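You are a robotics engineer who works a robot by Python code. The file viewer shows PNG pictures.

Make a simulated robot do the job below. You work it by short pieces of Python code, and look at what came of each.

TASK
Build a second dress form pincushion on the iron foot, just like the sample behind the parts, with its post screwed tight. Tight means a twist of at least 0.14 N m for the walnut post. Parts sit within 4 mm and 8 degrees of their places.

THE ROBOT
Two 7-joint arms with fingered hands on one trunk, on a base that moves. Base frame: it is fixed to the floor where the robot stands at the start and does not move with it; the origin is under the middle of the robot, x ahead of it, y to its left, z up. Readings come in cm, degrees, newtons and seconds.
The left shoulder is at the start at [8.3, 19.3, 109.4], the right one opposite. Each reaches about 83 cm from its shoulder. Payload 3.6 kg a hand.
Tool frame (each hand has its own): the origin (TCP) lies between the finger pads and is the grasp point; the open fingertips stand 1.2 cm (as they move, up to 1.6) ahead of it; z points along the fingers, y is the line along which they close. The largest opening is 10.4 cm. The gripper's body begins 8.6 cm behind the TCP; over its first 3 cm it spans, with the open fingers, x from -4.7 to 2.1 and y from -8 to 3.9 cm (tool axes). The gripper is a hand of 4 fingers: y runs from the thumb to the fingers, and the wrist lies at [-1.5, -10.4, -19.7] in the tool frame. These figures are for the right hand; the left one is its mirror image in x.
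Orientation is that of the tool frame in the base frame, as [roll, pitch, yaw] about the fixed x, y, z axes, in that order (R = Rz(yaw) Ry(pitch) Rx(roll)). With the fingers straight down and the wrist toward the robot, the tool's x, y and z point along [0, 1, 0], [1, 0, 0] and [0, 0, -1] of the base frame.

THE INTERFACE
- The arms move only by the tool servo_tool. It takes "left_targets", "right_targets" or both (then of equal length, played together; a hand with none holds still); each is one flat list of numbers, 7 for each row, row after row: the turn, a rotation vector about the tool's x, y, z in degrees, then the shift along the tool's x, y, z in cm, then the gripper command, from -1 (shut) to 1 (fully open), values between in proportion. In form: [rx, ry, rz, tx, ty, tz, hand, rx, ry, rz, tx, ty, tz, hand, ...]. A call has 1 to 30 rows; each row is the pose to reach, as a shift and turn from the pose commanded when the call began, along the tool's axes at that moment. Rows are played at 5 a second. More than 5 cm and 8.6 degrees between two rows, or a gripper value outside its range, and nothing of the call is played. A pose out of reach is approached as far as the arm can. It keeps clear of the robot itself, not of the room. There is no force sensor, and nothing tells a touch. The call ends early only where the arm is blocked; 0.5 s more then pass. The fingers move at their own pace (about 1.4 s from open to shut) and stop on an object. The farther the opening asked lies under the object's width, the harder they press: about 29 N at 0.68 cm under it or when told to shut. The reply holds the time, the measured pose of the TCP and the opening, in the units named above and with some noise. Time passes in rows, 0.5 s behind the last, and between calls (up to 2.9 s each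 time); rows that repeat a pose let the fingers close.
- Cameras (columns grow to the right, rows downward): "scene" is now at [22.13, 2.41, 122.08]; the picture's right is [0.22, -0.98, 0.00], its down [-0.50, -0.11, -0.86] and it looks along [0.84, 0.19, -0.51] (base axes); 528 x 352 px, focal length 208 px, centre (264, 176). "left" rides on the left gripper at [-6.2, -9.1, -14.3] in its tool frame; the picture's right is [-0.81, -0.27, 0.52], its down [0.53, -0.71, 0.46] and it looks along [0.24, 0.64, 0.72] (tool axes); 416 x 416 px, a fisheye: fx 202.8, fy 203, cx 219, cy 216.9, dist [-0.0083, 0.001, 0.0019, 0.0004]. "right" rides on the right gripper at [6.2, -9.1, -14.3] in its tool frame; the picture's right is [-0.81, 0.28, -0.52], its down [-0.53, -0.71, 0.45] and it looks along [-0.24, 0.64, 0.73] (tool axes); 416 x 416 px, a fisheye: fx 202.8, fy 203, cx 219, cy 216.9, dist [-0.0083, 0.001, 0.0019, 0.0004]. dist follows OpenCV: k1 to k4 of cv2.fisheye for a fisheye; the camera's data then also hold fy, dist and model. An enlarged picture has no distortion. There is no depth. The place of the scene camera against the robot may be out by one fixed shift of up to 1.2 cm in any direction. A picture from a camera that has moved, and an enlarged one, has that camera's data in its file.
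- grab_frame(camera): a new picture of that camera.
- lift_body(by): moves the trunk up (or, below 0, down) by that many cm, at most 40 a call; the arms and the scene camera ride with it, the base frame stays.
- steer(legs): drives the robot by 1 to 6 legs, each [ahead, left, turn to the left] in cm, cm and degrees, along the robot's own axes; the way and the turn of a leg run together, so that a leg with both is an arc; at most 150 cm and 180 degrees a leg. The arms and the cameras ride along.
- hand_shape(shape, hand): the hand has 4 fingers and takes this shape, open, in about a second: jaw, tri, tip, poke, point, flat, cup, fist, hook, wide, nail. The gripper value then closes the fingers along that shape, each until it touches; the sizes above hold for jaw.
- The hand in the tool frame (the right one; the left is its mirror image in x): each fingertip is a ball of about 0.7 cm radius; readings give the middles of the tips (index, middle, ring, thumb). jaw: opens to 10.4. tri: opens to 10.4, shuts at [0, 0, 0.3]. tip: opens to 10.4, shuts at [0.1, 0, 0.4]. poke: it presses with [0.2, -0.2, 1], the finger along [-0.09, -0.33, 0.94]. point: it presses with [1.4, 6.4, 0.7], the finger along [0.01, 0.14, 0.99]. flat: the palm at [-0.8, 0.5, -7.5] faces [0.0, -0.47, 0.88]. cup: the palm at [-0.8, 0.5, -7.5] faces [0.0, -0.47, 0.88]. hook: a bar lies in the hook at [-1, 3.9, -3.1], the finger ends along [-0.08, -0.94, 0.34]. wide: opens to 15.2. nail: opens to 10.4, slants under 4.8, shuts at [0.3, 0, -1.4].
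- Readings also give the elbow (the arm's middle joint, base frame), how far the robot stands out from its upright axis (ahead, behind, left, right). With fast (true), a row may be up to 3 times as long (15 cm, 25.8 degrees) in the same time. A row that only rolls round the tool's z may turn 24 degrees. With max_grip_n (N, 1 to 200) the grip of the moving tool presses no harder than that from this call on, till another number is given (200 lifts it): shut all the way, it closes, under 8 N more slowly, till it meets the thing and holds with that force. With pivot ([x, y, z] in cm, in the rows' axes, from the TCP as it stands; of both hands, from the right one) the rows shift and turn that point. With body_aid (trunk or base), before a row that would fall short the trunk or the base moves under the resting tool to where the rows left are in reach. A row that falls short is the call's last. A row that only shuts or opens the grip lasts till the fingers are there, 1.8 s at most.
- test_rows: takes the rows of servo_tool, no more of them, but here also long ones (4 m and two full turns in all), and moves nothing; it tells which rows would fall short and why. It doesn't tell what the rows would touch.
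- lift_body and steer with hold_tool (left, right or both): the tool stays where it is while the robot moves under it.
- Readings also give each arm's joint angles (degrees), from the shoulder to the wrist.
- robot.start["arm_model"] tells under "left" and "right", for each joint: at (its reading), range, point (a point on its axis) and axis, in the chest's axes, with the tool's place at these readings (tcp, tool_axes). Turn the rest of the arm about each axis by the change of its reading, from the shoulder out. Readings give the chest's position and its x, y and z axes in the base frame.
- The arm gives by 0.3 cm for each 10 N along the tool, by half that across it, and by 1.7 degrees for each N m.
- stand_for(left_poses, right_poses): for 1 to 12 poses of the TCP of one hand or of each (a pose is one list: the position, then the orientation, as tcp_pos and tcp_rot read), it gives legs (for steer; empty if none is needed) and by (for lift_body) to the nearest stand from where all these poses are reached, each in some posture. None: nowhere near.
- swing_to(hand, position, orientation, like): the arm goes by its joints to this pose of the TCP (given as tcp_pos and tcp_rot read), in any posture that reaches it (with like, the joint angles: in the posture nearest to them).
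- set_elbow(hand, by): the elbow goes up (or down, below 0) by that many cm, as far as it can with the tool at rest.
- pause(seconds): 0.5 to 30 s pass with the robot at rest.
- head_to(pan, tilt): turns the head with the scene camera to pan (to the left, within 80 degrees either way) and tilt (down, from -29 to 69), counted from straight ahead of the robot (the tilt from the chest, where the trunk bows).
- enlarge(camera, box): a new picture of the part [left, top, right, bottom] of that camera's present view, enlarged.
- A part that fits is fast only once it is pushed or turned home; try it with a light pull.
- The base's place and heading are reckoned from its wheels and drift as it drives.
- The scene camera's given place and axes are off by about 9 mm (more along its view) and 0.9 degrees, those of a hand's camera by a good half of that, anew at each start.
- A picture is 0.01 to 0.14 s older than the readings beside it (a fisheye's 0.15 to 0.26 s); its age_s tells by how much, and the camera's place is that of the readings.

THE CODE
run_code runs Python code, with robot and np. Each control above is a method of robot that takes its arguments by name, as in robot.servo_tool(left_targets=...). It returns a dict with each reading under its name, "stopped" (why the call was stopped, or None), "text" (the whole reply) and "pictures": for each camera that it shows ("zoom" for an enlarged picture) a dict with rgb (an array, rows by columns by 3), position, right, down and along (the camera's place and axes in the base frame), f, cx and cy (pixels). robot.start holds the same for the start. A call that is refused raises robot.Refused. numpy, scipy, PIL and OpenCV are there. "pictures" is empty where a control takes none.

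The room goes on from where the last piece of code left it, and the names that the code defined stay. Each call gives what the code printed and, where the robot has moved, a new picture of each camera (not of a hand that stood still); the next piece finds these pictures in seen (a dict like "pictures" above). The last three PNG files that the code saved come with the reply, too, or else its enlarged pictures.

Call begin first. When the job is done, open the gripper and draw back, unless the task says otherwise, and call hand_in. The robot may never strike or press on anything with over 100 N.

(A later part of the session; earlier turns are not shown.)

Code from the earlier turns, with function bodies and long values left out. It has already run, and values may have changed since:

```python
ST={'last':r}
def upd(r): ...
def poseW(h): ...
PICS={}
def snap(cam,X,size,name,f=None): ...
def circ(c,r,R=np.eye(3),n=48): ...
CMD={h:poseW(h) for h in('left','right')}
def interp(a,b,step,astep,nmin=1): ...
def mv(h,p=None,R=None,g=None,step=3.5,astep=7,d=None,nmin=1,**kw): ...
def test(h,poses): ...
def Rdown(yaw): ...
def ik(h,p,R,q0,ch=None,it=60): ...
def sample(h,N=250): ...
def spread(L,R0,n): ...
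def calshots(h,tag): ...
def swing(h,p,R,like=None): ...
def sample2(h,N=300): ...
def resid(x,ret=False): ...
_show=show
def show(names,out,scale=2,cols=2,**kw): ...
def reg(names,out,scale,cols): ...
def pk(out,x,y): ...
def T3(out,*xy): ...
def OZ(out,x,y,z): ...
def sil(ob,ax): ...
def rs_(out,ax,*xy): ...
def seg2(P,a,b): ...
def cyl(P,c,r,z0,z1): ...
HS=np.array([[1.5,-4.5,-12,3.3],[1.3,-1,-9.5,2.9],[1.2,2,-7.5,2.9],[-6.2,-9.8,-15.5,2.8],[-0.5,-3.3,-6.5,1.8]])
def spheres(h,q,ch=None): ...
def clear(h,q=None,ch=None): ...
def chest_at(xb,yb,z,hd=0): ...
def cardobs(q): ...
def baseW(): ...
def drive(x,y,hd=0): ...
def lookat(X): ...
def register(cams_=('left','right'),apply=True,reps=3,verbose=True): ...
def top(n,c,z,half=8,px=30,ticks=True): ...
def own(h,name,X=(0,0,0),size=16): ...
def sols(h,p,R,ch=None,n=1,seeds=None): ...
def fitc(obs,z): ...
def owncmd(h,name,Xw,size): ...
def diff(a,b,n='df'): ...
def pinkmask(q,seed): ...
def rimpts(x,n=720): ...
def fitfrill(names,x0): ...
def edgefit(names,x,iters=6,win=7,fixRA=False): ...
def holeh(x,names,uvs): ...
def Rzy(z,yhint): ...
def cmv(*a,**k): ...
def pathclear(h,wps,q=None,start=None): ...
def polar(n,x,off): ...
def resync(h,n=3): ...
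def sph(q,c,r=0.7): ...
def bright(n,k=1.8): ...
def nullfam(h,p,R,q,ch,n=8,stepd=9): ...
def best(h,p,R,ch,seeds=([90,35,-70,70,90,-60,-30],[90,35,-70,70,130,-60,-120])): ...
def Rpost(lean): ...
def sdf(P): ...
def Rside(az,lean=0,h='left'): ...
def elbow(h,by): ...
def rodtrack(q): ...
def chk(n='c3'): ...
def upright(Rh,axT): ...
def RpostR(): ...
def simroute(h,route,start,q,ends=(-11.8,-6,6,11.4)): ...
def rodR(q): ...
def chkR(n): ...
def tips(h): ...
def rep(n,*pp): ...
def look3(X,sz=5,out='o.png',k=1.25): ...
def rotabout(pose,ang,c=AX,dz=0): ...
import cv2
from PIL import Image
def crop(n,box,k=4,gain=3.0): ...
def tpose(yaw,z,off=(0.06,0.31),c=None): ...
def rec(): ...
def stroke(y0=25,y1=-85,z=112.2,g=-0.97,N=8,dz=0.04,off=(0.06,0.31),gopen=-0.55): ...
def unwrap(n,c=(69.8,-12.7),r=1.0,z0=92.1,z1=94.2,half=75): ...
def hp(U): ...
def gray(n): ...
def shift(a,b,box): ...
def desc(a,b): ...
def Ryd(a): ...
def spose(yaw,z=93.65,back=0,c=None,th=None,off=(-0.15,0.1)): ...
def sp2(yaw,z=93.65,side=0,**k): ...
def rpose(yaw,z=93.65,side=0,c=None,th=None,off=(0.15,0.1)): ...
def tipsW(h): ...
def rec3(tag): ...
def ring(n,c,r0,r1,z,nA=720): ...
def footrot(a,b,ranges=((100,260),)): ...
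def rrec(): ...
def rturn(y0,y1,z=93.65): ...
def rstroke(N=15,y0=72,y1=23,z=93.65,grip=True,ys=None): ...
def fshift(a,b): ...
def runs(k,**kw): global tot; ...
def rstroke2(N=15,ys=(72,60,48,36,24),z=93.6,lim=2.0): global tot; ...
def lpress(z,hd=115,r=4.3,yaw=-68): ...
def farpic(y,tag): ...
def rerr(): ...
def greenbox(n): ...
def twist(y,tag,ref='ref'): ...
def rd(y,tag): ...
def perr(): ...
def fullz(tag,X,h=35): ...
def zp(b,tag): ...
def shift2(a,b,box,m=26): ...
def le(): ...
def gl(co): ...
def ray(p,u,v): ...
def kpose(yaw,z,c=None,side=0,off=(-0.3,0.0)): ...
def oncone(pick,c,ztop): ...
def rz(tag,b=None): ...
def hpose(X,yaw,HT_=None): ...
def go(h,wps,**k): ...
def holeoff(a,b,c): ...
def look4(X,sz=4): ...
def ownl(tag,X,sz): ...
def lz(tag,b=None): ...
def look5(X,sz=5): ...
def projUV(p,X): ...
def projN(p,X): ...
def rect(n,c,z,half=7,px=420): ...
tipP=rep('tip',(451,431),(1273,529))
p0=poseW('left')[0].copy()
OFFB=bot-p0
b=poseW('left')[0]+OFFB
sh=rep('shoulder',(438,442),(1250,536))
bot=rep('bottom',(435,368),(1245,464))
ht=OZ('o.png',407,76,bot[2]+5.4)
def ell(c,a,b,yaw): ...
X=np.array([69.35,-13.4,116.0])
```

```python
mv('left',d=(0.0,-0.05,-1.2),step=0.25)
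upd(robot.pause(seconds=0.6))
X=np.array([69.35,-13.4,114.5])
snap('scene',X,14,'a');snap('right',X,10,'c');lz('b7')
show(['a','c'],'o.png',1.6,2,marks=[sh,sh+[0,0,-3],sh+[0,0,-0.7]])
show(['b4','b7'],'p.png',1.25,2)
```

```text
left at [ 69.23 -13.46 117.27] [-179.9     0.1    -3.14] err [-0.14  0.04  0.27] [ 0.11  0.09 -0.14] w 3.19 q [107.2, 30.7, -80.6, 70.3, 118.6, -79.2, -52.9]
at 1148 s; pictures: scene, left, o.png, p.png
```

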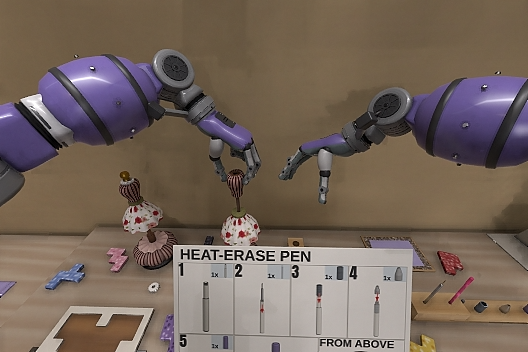

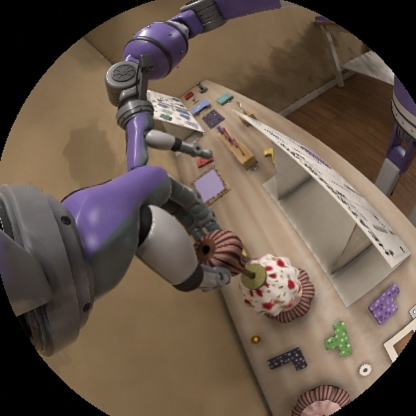

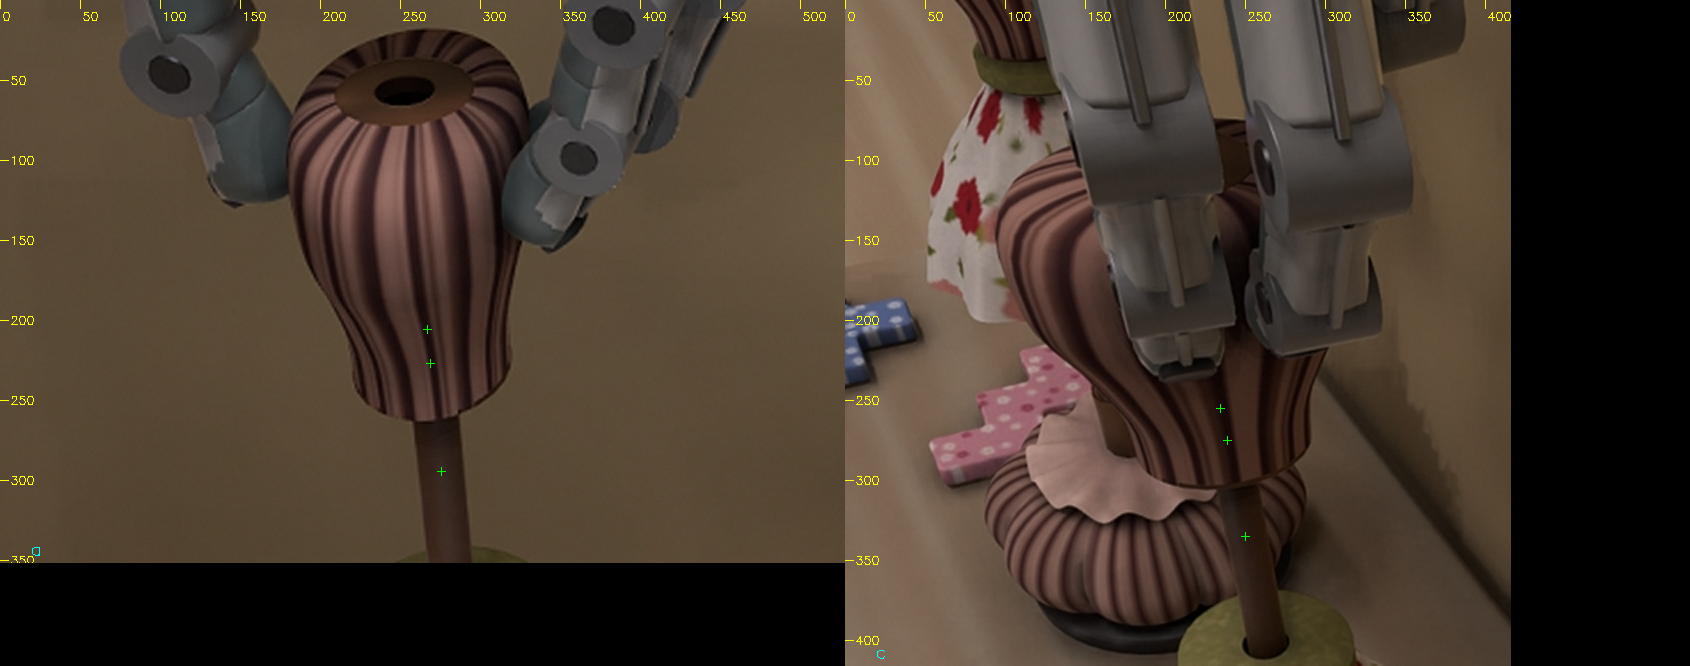

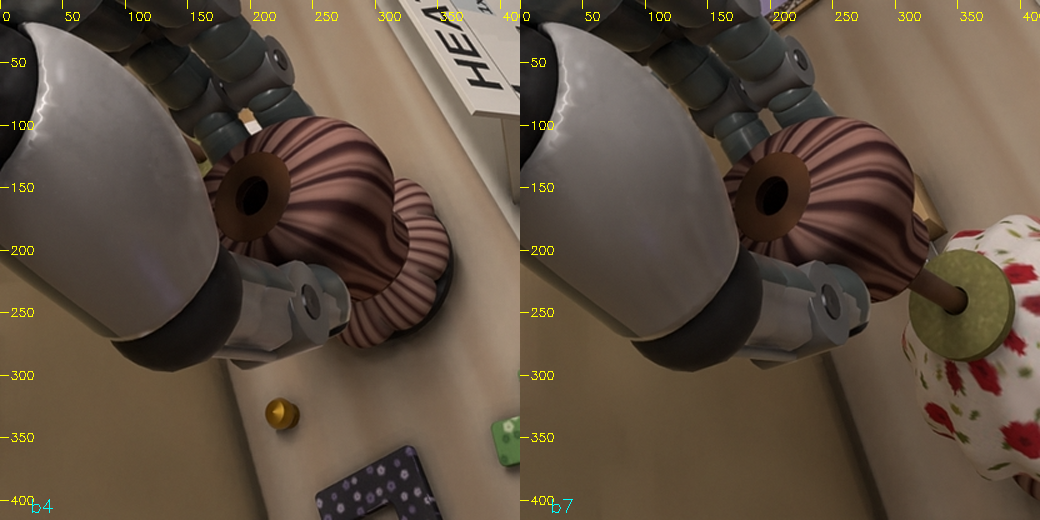

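```python
mv('left',d=(0.0,0.0,-3.0),step=0.4)
upd(robot.pause(seconds=0.6))
X=np.array([69.35,-13.4,111.5])
snap('scene',X,14,'a');snap('right',X,10,'c');lz('b8')
show(['a','c'],'o.png',1.6,2,marks=[sh,sh+[0,0,-5.5],sh+[0,0,-3.7]])
show(['b4','b8'],'p.png',1.25,2)
```

```text
left at [ 69.26 -13.4  114.08] [-179.9     0.1    -3.14] err [-0.11  0.1   0.08] [ 0.11  0.09 -0.14] w 3.19 q [103.9, 31.3, -80.7, 71.5, 116.9, -76.8, -54.1]
at 1151 s; pictures: scene, left, o.png, p.png
```

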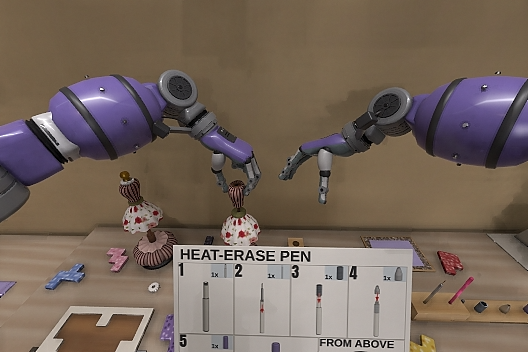

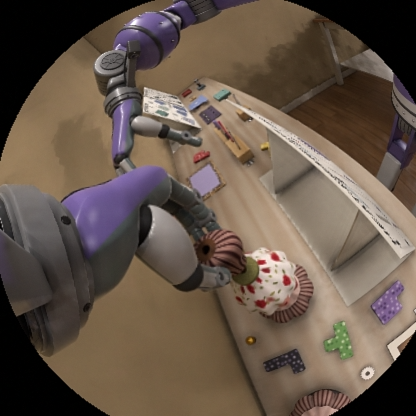

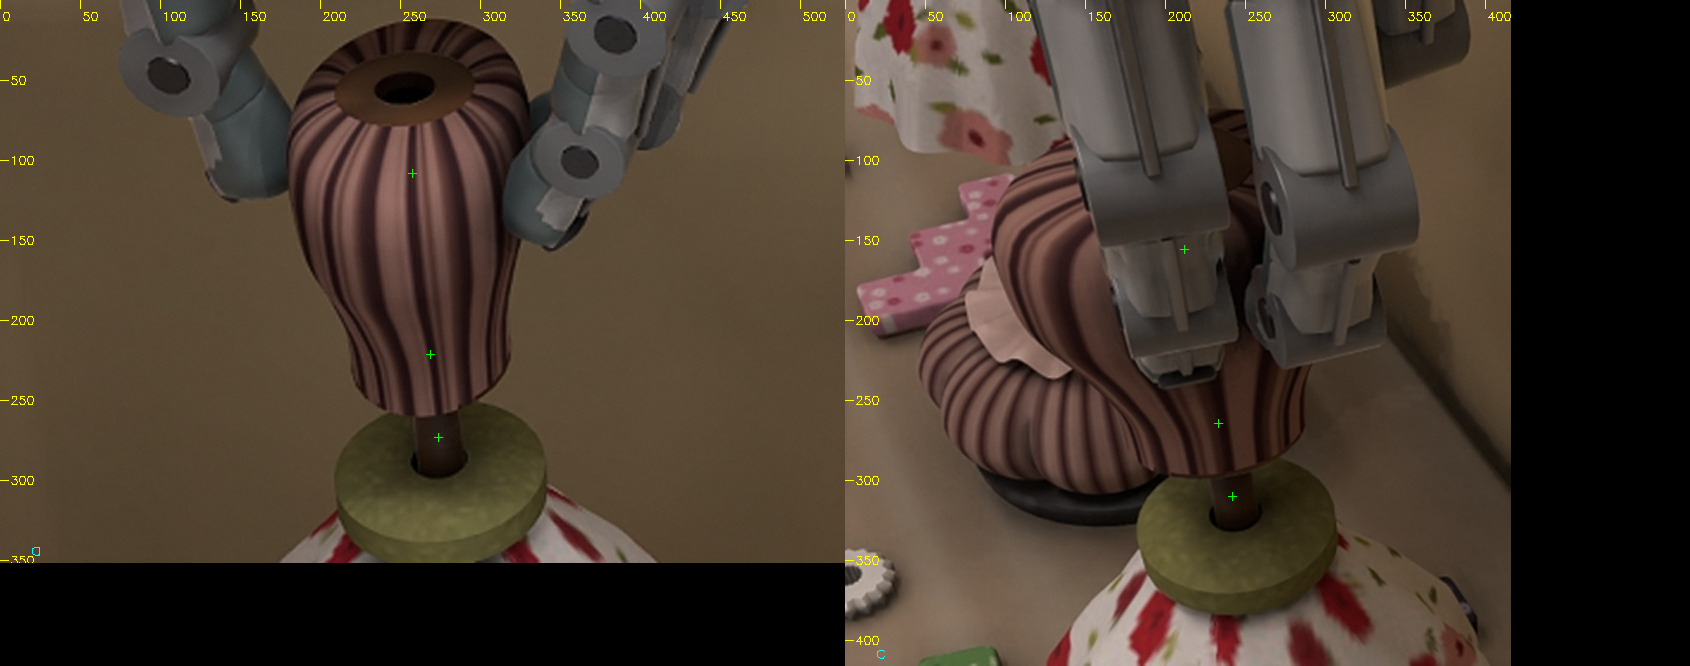

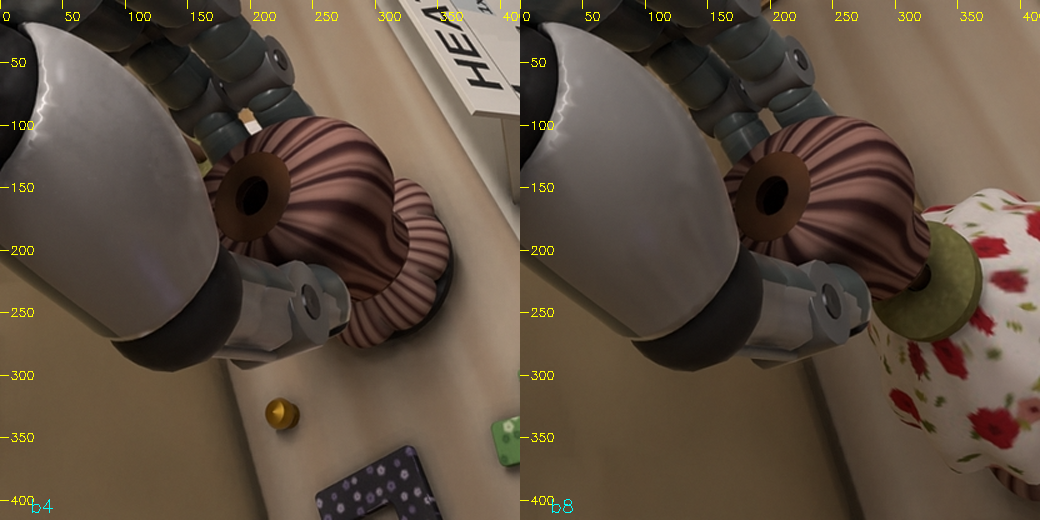

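```python
mv('left',d=(0.0,0.0,-2.35),step=0.35)
upd(robot.pause(seconds=0.6))
X=np.array([69.35,-13.4,110.5])
snap('scene',X,14,'a');snap('right',X,10,'c');lz('b9')
show(['a','c'],'o.png',1.6,2,marks=[sh,tipP])
show(['b4','b9'],'p.png',1.25,2)
```

```text
left at [ 69.25 -13.38 111.9 ] [-179.9     0.     -3.14] err [-0.12  0.12  0.25] [ 0.1  -0.01 -0.14] w 3.19 q [101.4, 31.7, -80.9, 72.4, 115.6, -74.9, -54.8]
at 1153 s; pictures: scene, left, o.png, p.png
```

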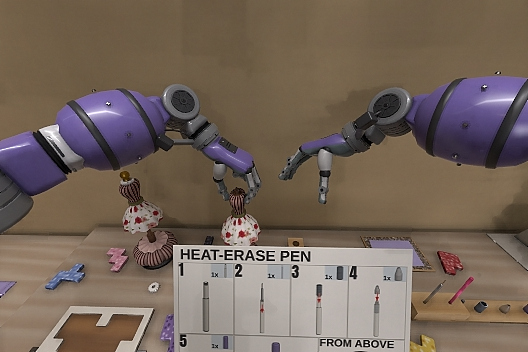

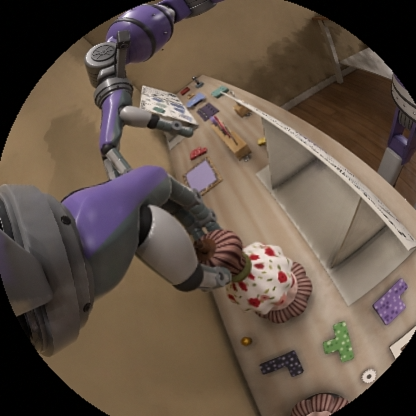

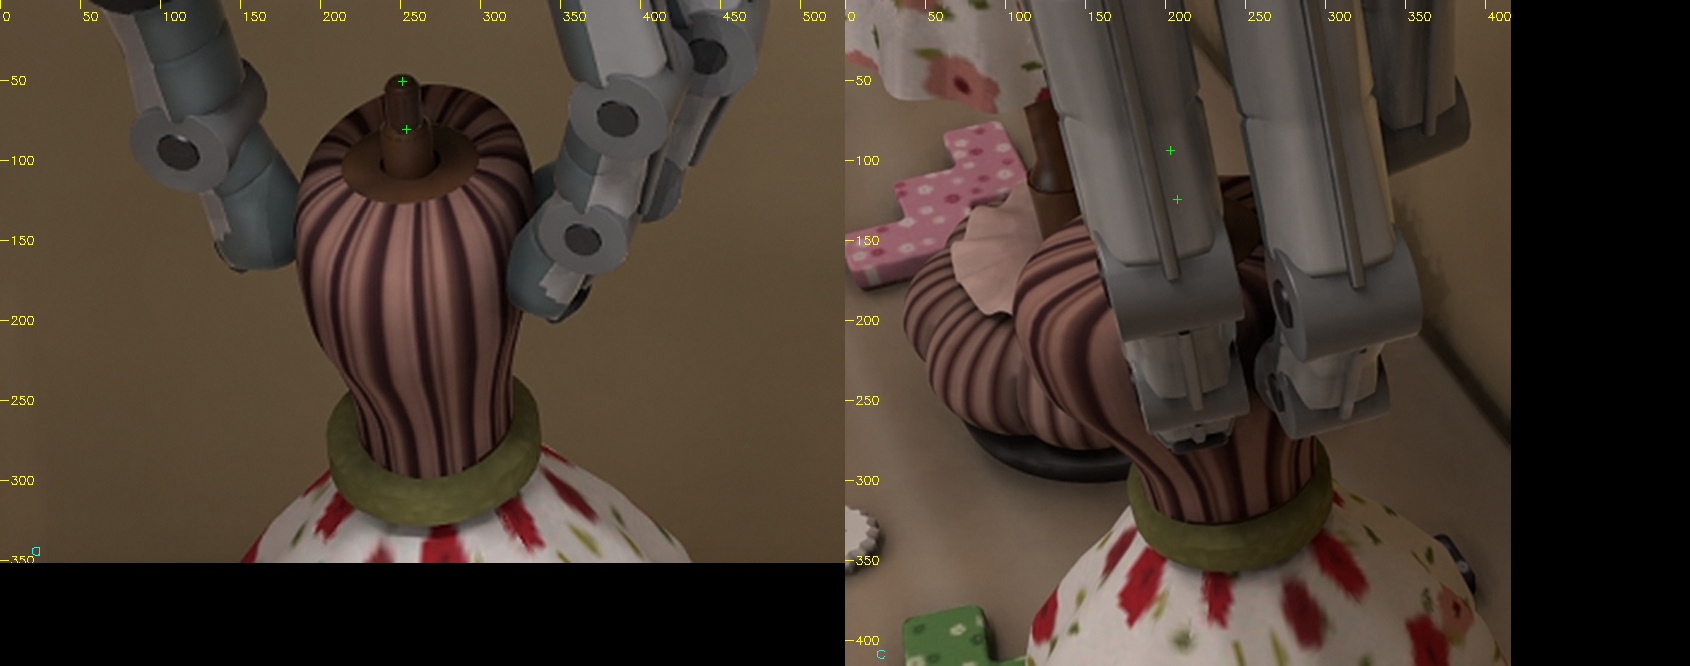

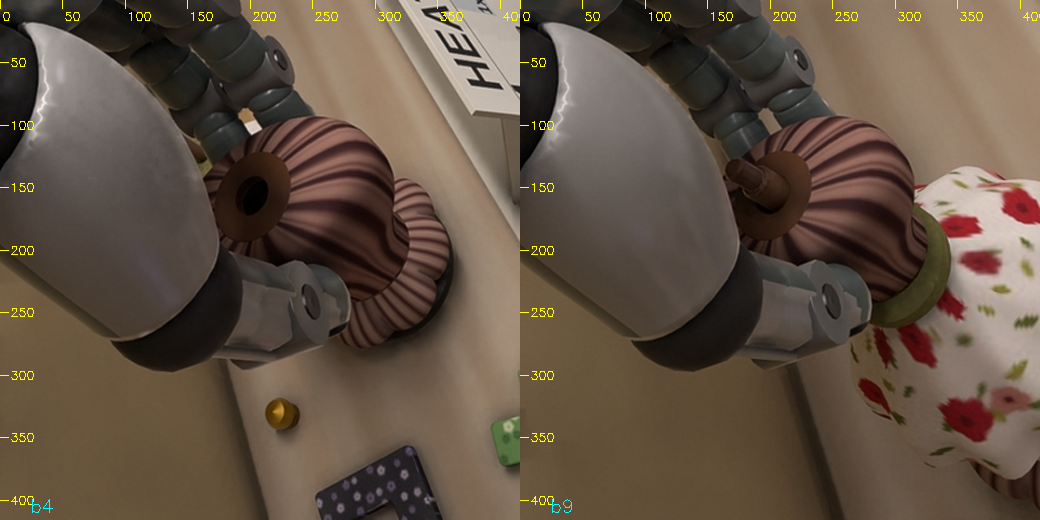

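```python
mv('left',d=(0,0,-0.1),quiet=True)
mv('left',g=0.1,nmin=5)
upd(robot.pause(seconds=0.5)); tips('left')
mv('left',d=(0,0,8),step=1.5)
upd(robot.pause(seconds=0.5))
X=np.array([69.35,-13.4,111])
snap('scene',X,14,'a');snap('right',X,10,'c');snap('left',X,10,'b')
show(['a','b','c'],'o.png',1.25,3,marks=[sh,tipP])
```

```text
left at [ 69.29 -13.44 111.65] [-179.9     0.1    -3.14] err [-0.08  0.06  0.1 ] [ 0.11  0.09 -0.14] w 5.64 q [101.2, 31.7, -80.9, 72.5, 115.5, -74.8, -54.9]
left tips [[-0.87, 3.5, 0.37], [0.91, 3.53, 0.36], [-0.03, -3.7, 0.26]] w 5.64 circ [ 0.08 -0.04] 3.66
left at [ 69.32 -13.48 119.77] [-179.9     0.1    -3.14] err [-0.05  0.02  0.22] [ 0.11  0.09 -0.14] w 5.64 q [110.5, 29.9, -80.5, 68.4, 120.2, -81.6, -52.3]
at 1158 s; pictures: scene, left, o.png
```

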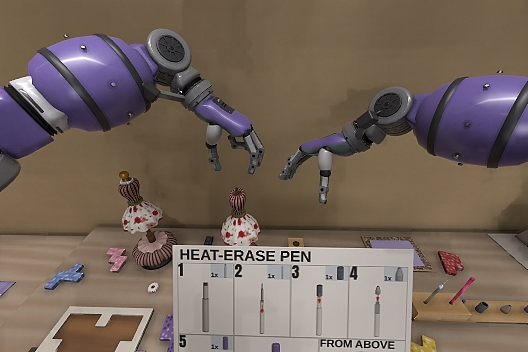

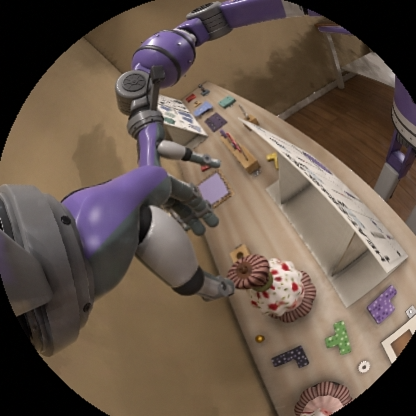

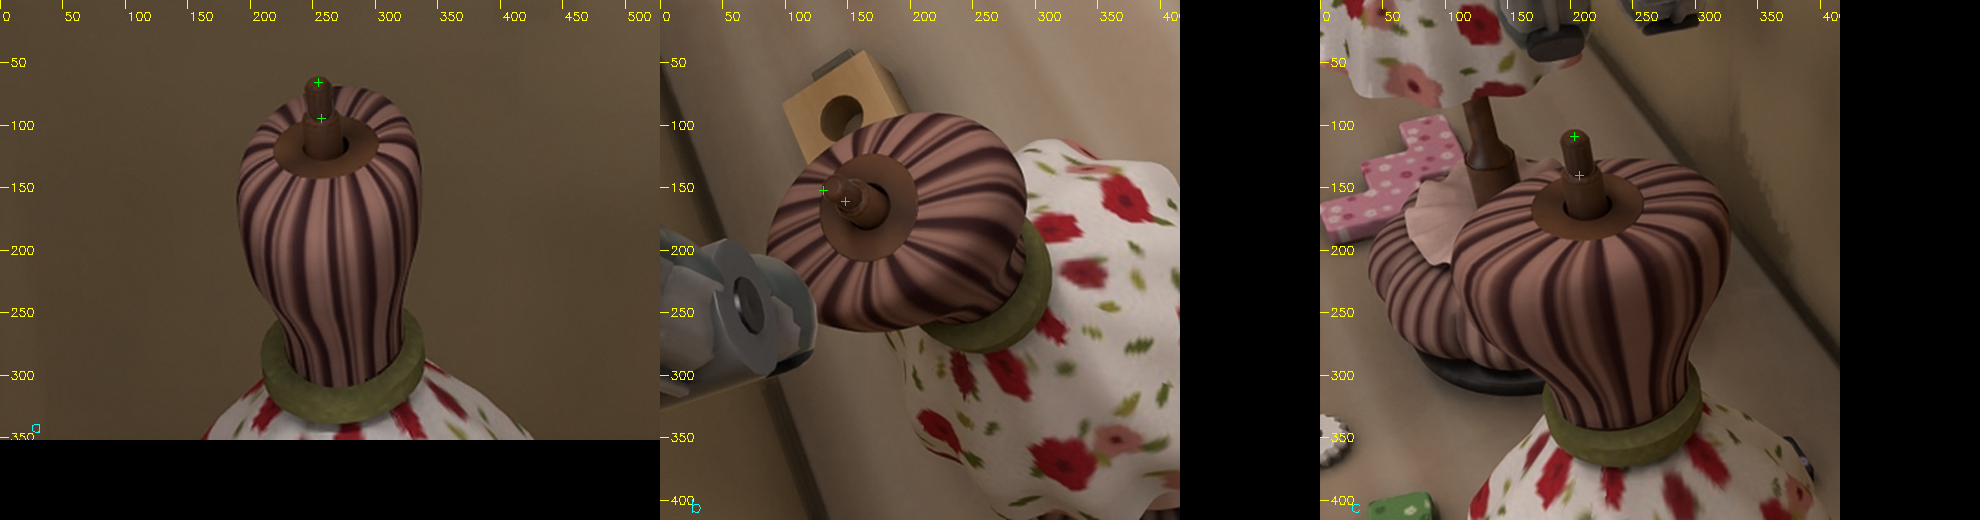

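```python
PICS['myBod']=PICS['b']
tp=rep('top',(325,150),(868,207),(1587,207))
im=rect('b',(69.3,-13.3),111.7,4.5,540).clip(0,255).astype('uint8').copy()
def toPx(P,c,half,px): return np.stack([(c[1]+half-P[:,1])/(2*half)*(px-1),(c[0]+half-P[:,0])/(2*half)*(px-1)],1)
cv2.polylines(im,[np.round(toPx(ell((69.2,-13.35,0),2.9,1.95,-3),(69.3,-13.3),4.5,540)).astype(np.int32)],False,(0,255,255),1)
Image.fromarray(im).save('p.png')
COL=np.array([62.65,10.86,85.6])
snap('scene',COL,6,'a');snap('left',COL,5,'b');snap('right',COL,5,'c')
S=np.array([73.4,14.5,113.5])
snap('scene',S,8,'d');snap('right',S,6,'f')
show(['a','b','c','d','f','sTop'],'o.png',1.25,3)
```

```text
top [ 69.26 -13.42 112.86] [0.01 0.09 0.08]
at 1158 s; pictures: p.png, o.png
```

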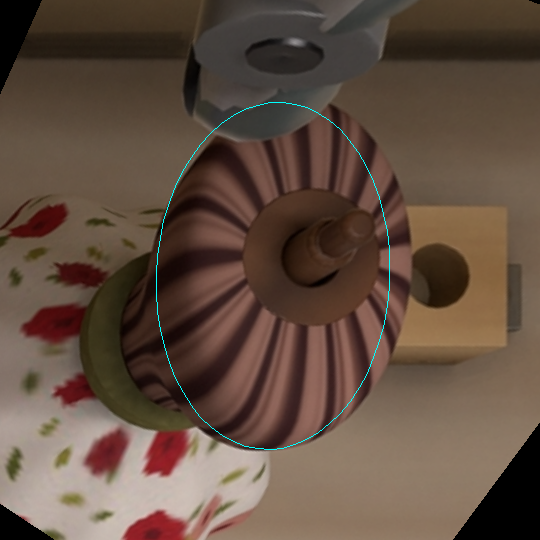

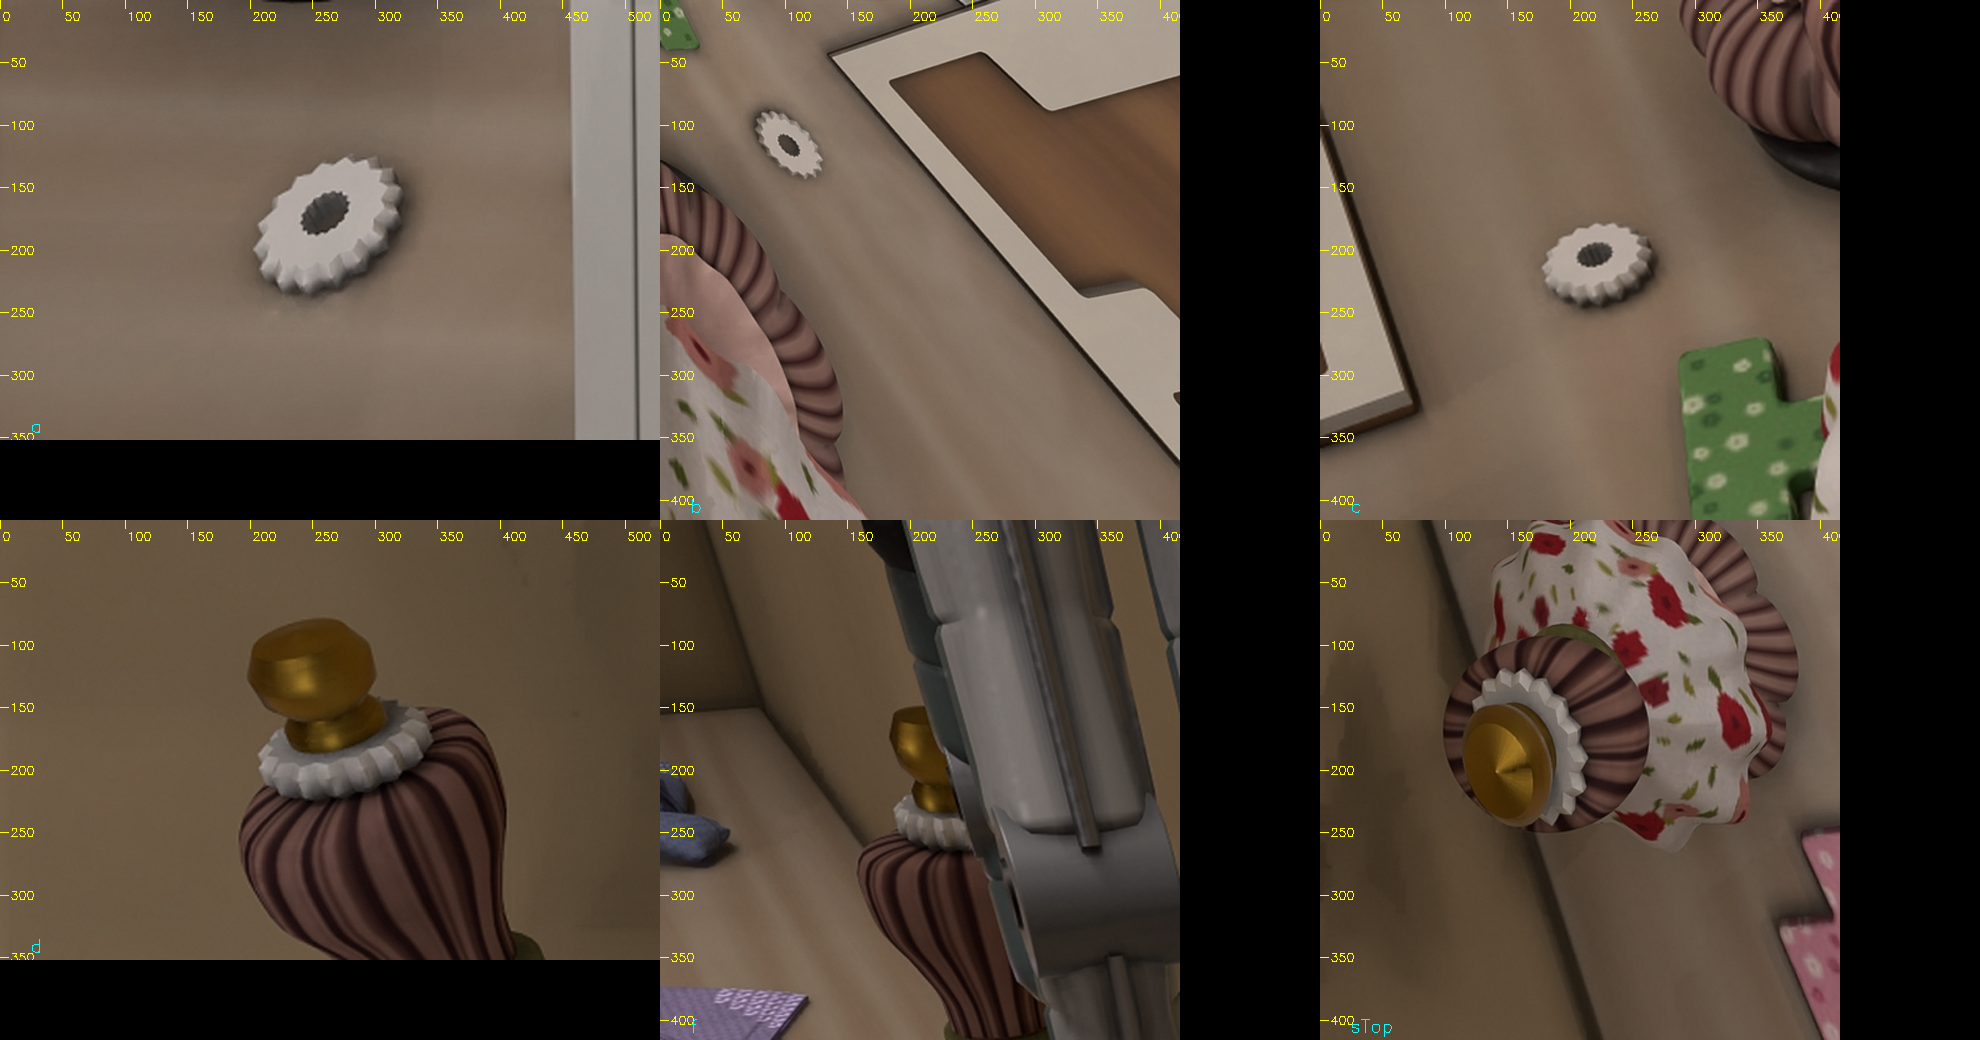

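```python
COL=rep('collar',(325,213),(789,145),(1594,254))
COL2=OZ('o.png',789,145,85.85);print(COL2,OZ('o.png',325,213,85.85),OZ('o.png',1594,254,85.85))
for yaw in (-30,-45,-60,-75,-90,-105):
    R=Rdown(yaw)
    w=[((64,0,121),R),((61,9,116),R),((62.6,10.8,95),R),((62.6,10.8,86.2),R)]
    w=[(np.array(p,float),R) for p,R in w]
    pl=[];a=CMD['left']
    for b in w: pl+=interp(a,b,6,15);a=b
    print(yaw,pathclear('left',w),test('left',pl)[:100].split('\n')[0])
```

```text
collar [62.47 10.62 86.22] [0.04 0.15 0.12]
[62.32 10.77 85.85] [62.71 10.81 85.85] [62.58 10.97 85.85]
-30 ((0.8, 'hand', 'sample', 36), 29) every row is in reach
-45 ((1.0, 'hand', 'sample', 45), 36) every row is in reach
-60 ((1.4, 'hand', 'sample', 41), 37) every row is in reach
-75 ((1.9, 'hand', 'sample', 38), 35) every row is in reach
-90 ((0.7, 'hand', 'sample', 40), 27) every row is in reach
-105 ((-0.9, 'wrist', 'sample', 39), 17) every row is in reach
at 1158 s; pictures: scene
```

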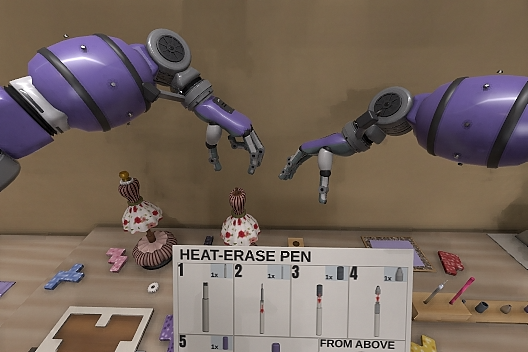

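```python
print(HS)
q0=np.array(ST['last']['left_joint angles'])
for yaw in (-30,-50,-70,-90):
    q=q0
    for pp,RR in interp(CMD['left'],(np.array([62.6,10.8,110]),Rdown(yaw)),3,10): q,e=ik('left',pp,RR,q,it=20)
    for z in (110,104,98,92,86.2):
        q,e=ik('left',np.array([62.6,10.8,z]),Rdown(yaw),q,it=40)
        S,N=spheres('left',q);D=sdf(S[:,:3])
        print(yaw,z,'sample',np.round(D['sample']-S[:,3],1)[6:],'card',np.round((D['card']-S[:,3]).min(),1))
```

```text
[[  1.5  -4.5 -12.    3.3]
 [  1.3  -1.   -9.5   2.9]
 [  1.2   2.   -7.5   2.9]
 [ -6.2  -9.8 -15.5   2.8]
 [ -0.5  -3.3  -6.5   1.8]]
-30 110 sample [21.9 17.7 13.9 10.6  7.6  4.8 20.6  9.9] card 14.7
-30 104 sample [19.5 14.7 11.1  8.1  5.3  3.3 18.   9.2] card 13.6
-30 98 sample [17.5 12.2  9.7  7.2  4.   1.3 17.   7. ] card 11.7
-30 92 sample [16.2 11.2  7.9  5.4  3.   1.  15.   7. ] card 11.0
-30 86.2 sample [14.2  9.3  7.4  5.4  3.6  0.8 14.7  6.1] card 10.9
-50 110 sample [20.3 16.  12.4  9.4  7.1  5.2 19.8  9.2] card 14.2
-50 104 sample [17.9 12.8  9.5  6.7  4.8  3.8 17.1  8.6] card 13.1
-50 98 sample [15.8 10.2  7.9  6.1  3.5  1.7 16.1  6.3] card 14.1
-50 92 sample [14.5  9.4  6.2  4.   2.5  1.5 14.1  6.3] card 15.0
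-50 86.2 sample [12.6  7.3  5.6  4.   3.2  1.1 13.8  5.4] card 14.9
-70 110 sample [17.9 14.1 10.7  8.   6.6  5.7 18.3  8.3] card 13.4
-70 104 sample [15.6 10.4  7.7  5.2  4.3  4.5 15.7  7.6] card 12.3
-70 98 sample [13.3  7.7  5.8  4.7  3.1  2.4 14.5  5.3] card 13.3
-70 92 sample [11.9  6.8  4.2  2.4  2.   2.2 12.6  5.3] card 15.3
-70 86.2 sample [10.1  4.7  3.5  2.4  2.8  1.7 12.2  4.4] card 17.5
-90 110 sample [15.2 12.   8.9  6.6  6.3  6.4 16.4  7.2] card 12.7
-90 104 sample [12.6  7.8  5.6  3.7  4.   5.3 13.6  6.5] card 11.5
-90 98 sample [10.1  4.9  3.3  3.   2.9  3.2 12.3  4.2] card 12.6
-90 92 sample [ 8.7  3.7  2.1  0.7  1.7  3.  10.4  4.2] card 14.6
-90 86.2 sample [ 6.9  1.7  1.   0.8  2.6  2.5 10.   3.4] card 16.7
at 1158 s; pictures: none, as the robot has not moved
```

```python
RC=Rdown(-70)
go('left',[(np.array([65,-3,121.]),Rdown(-80)),(np.array([60,6,117.]),RC)])
upd(robot.pause(seconds=0.5))
snap('left',np.array([73.4,14.5,113.3]),5,'sTop2')
snap('right',np.array([73.4,14.5,113.3]),5,'sTop3')
go('left',[(np.array([60.5,9.5,104.]),RC),(np.array([61.5,10.3,92.]),RC)])
lookat([62,8,92])
COL=np.array([62.55,10.8,85.85])
look4(COL,6)
show(['sTop2','sTop3'],'p.png',1.5,2)
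```

```text
left at [ 64.9  -2.8 121.1] [179.9   -0.3    9.86] err [-0.1  0.2  0.1] [-0.05 -0.31 -0.14] w 5.64 q [110.6, 51.8, -78.7, 88.0, 118.6, -79.0, -41.4] clear (15.6, 'hand', 'wall')
left at [ 60.03   6.14 117.07] [179.9   -0.1   19.86] err [0.03 0.14 0.07] [-0.06 -0.13 -0.14] w 5.65 q [104.8, 71.4, -77.3, 101.2, 116.8, -74.8, -40.1] clear (13.3, 'hand', 'card')
left at [ 60.48   9.61 104.11] [180.     0.    19.86] err [-0.02  0.11  0.11] [-0.   -0.   -0.14] w 5.65 q [93.1, 74.4, -85.5, 97.5, 116.6, -61.1, -56.2] clear (6.6, 'hand', 'sample')
left at [61.57 10.35 92.02] [179.9    0.    19.86] err [0.07 0.05 0.02] [-0.09 -0.03 -0.14] w 5.65 q [78.5, 66.8, -88.1, 84.8, 119.6, -49.6, -70.9] clear (3.1, 'hand', 'sample')
at 1168 s; pictures: scene, left, o.png, p.png
```

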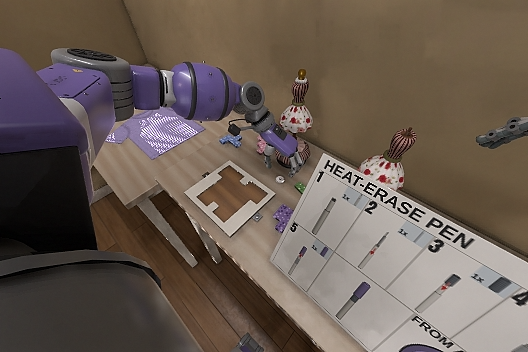

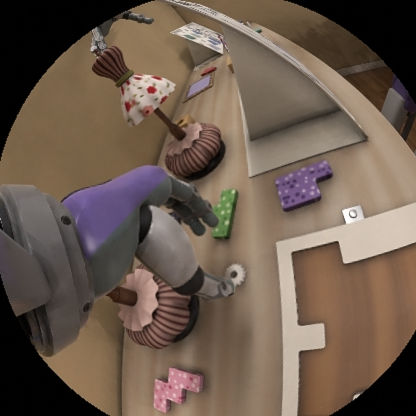

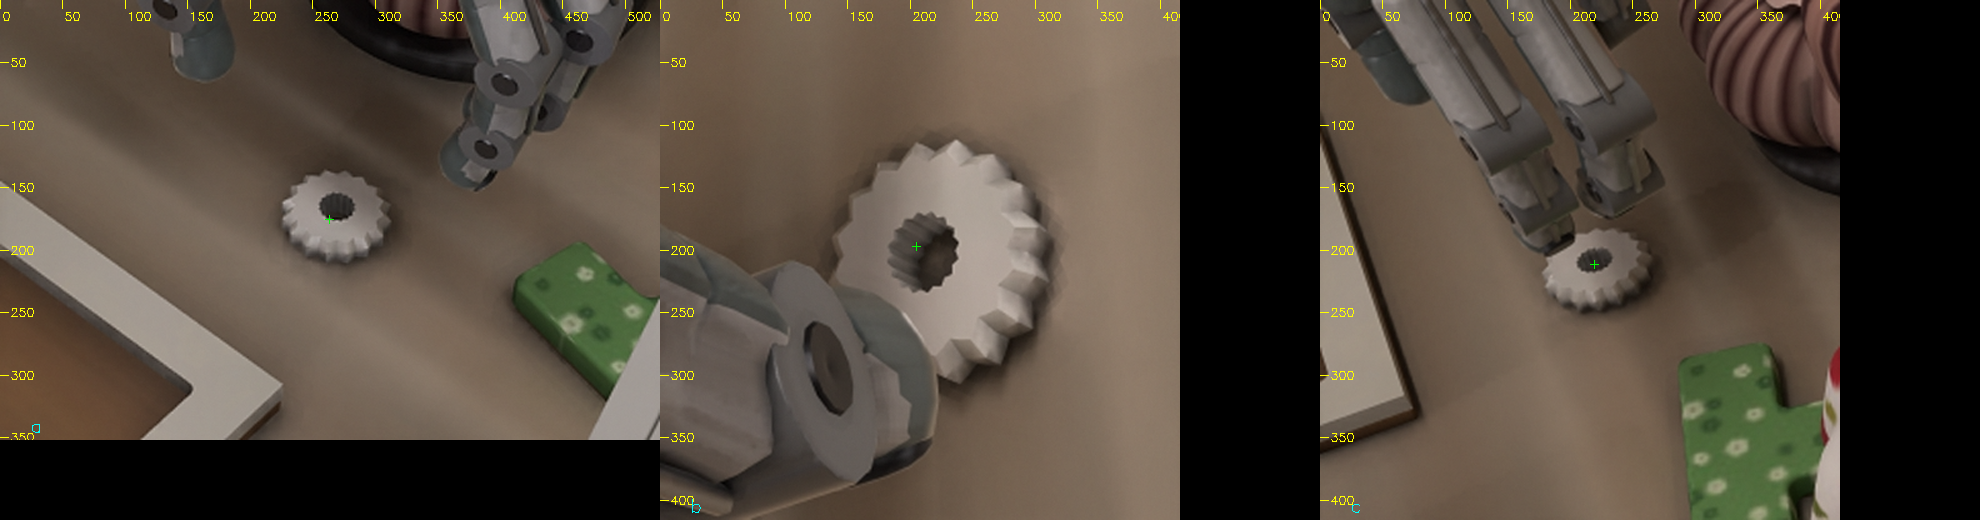

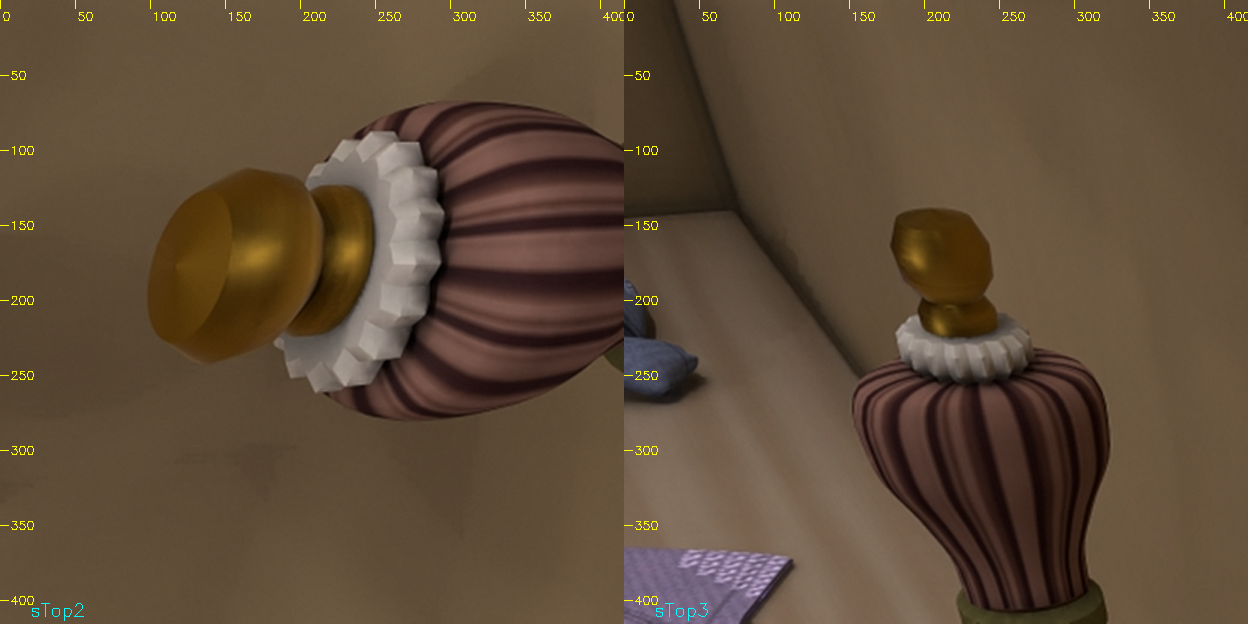

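```python
PICS['colL']=PICS['b']
cc=rep('hole',(337,206),(923,252),(1594,260))
cL=OZ('o.png',923,252,85.88);print(cL,OZ('o.png',337,206,85.88),OZ('o.png',1594,260,85.88))
def spokes(im,n,ph,half,r0=1.0,r1=1.7):
    im=im.clip(0,255).astype('uint8').copy();px=im.shape[0];s=px/2/half
    for k in range(n):
        a=np.radians(ph+360*k/n)
        f=lambda r:(int(round(px/2-np.sin(a)*r*s)),int(round(px/2-np.cos(a)*r*s)))
        cv2.line(im,f(r0),f(r1),(0,255,0) if k else (255,0,0),1)
    cv2.circle(im,(px//2,px//2),int(1.45*s),(0,255,255),1)
    return im
A=spokes(rect('colL',cL,85.88,2.2,560),16,0,2.2,1.5,1.9)
B=spokes(rect('sTop2',(73.4,14.5),113.5,2.2,560)*1.3,16,0,2.2,1.5,1.9)
C=spokes(rect('sTop',(73.4,14.5),113.5,2.2,560)*1.3,16,0,2.2,1.5,1.9)
Image.fromarray(np.hstack([A,B,C])).save('p.png')
```

```text
hole [62.62 10.83 86.  ] [0.27 0.22 0.05]
[62.44 10.89 85.88] [63.01 10.9  85.88] [62.58 10.92 85.88]
at 1168 s; pictures: p.png
```

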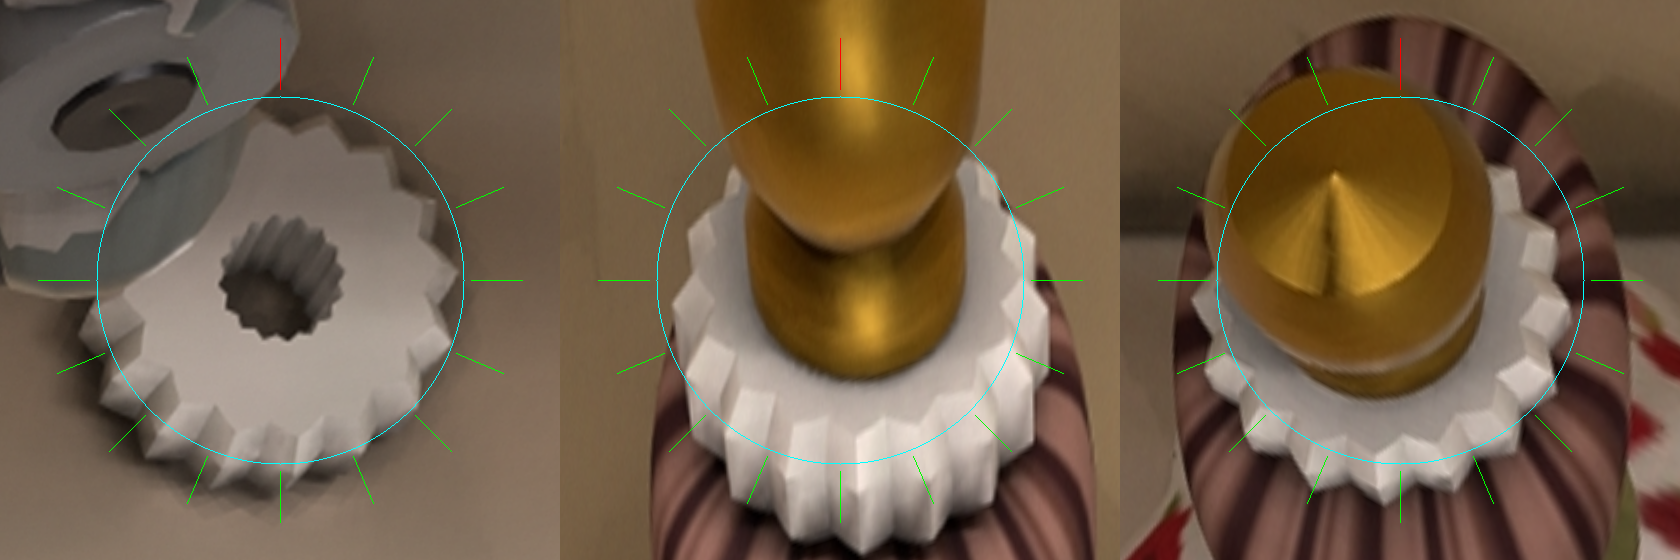

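```python
RC=Rdown(-72.7)
cmv('left',(62.5,10.85,89),RC,g=-0.15,step=1.5,minc=1.2)
cmv('left',(62.5,10.85,86.9),RC,step=0.7,minc=1.2)
upd(robot.pause(seconds=0.5));tips('left')
look4(np.array([62.55,10.85,85.88]),7)
print(tipsW('left'))
```

```text
left at [62.58 10.87 89.09] [179.9    0.2   17.16] err [0.08 0.02 0.09] [-0.15  0.16 -0.14] w 4.33 q [77.2, 62.4, -89.5, 76.5, 124.0, -50.9, -79.6] clear (2.2, 'hand', 'sample')
left at [62.52 10.78 86.98] [179.8    0.1   17.16] err [ 0.02 -0.07  0.08] [-0.22  0.04 -0.14] w 4.42 q [74.5, 60.4, -88.7, 73.5, 124.8, -49.8, -82.2] clear (2.3, 'hand', 'sample')
left tips [[-0.93, 2.92, 0.39], [0.93, 2.84, 0.38], [-0.01, -3.03, 0.38]] w 4.42 circ [-0.12 -0.  ] 3.03
[array([62.47,  7.74, 86.6 ]), array([64.23,  8.36, 86.6 ]), array([64.66, 12.12, 92.45]), array([61.6 , 13.69, 86.59])]
at 1170 s; pictures: scene, left, o.png
```

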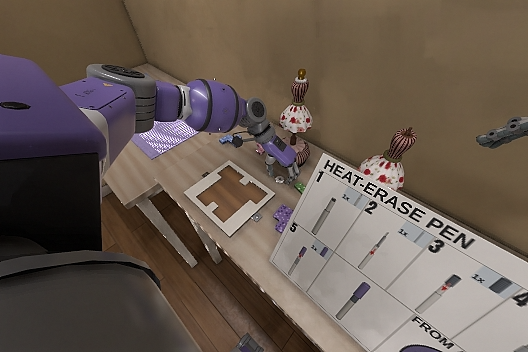

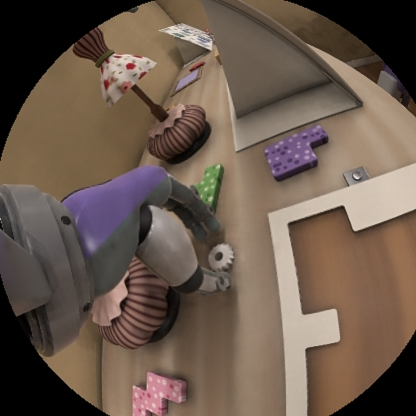

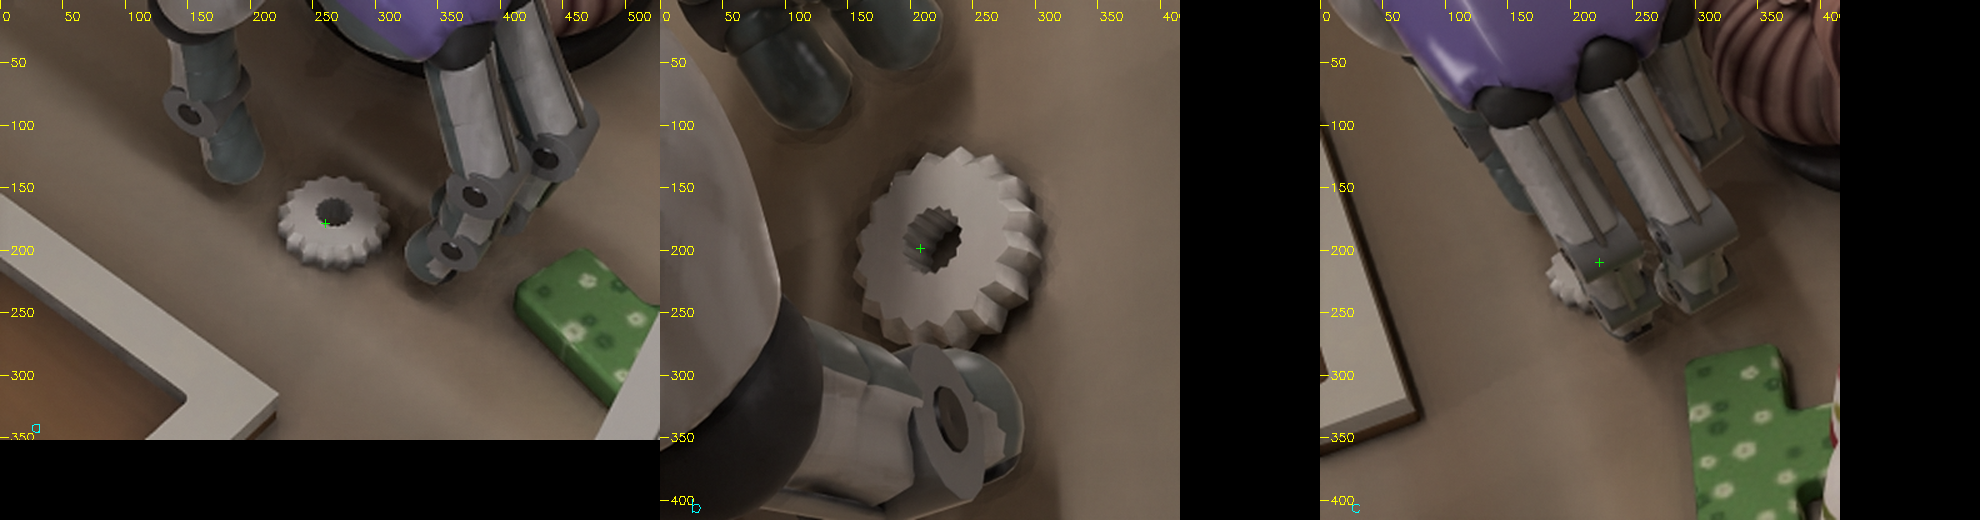

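```python
cL=OZ('o.png',933,240,85.88);p,R=poseW('left');print(cL,R.T@(cL-p))
cs=OZ('o.png',334,212,85.88);print(cs)
T=tipsW('left')
def ballc(c,r,cam):
    d=c-PICS[cam]['position'];d/=np.linalg.norm(d);u=np.cross(d,[0,0,1]);u/=np.linalg.norm(u);v=np.cross(d,u)
    t=np.linspace(0,2*np.pi,40)[:,None];return c+r*(np.cos(t)*u+np.sin(t)*v)
_show(['a'],'p1.png',scale=1.5,curves=[ballc(T[i],0.7,'a') for i in (0,1,3)])
_show(['b'],'p2.png',scale=1.5,curves=[ballc(T[i],0.7,'b') for i in (0,1,3)])
```

```text
[62.35 10.78 85.88] [-0.15 -0.03  1.1 ]
[62.99 10.89 85.88]
at 1170 s; pictures: p1.png, p2.png
```

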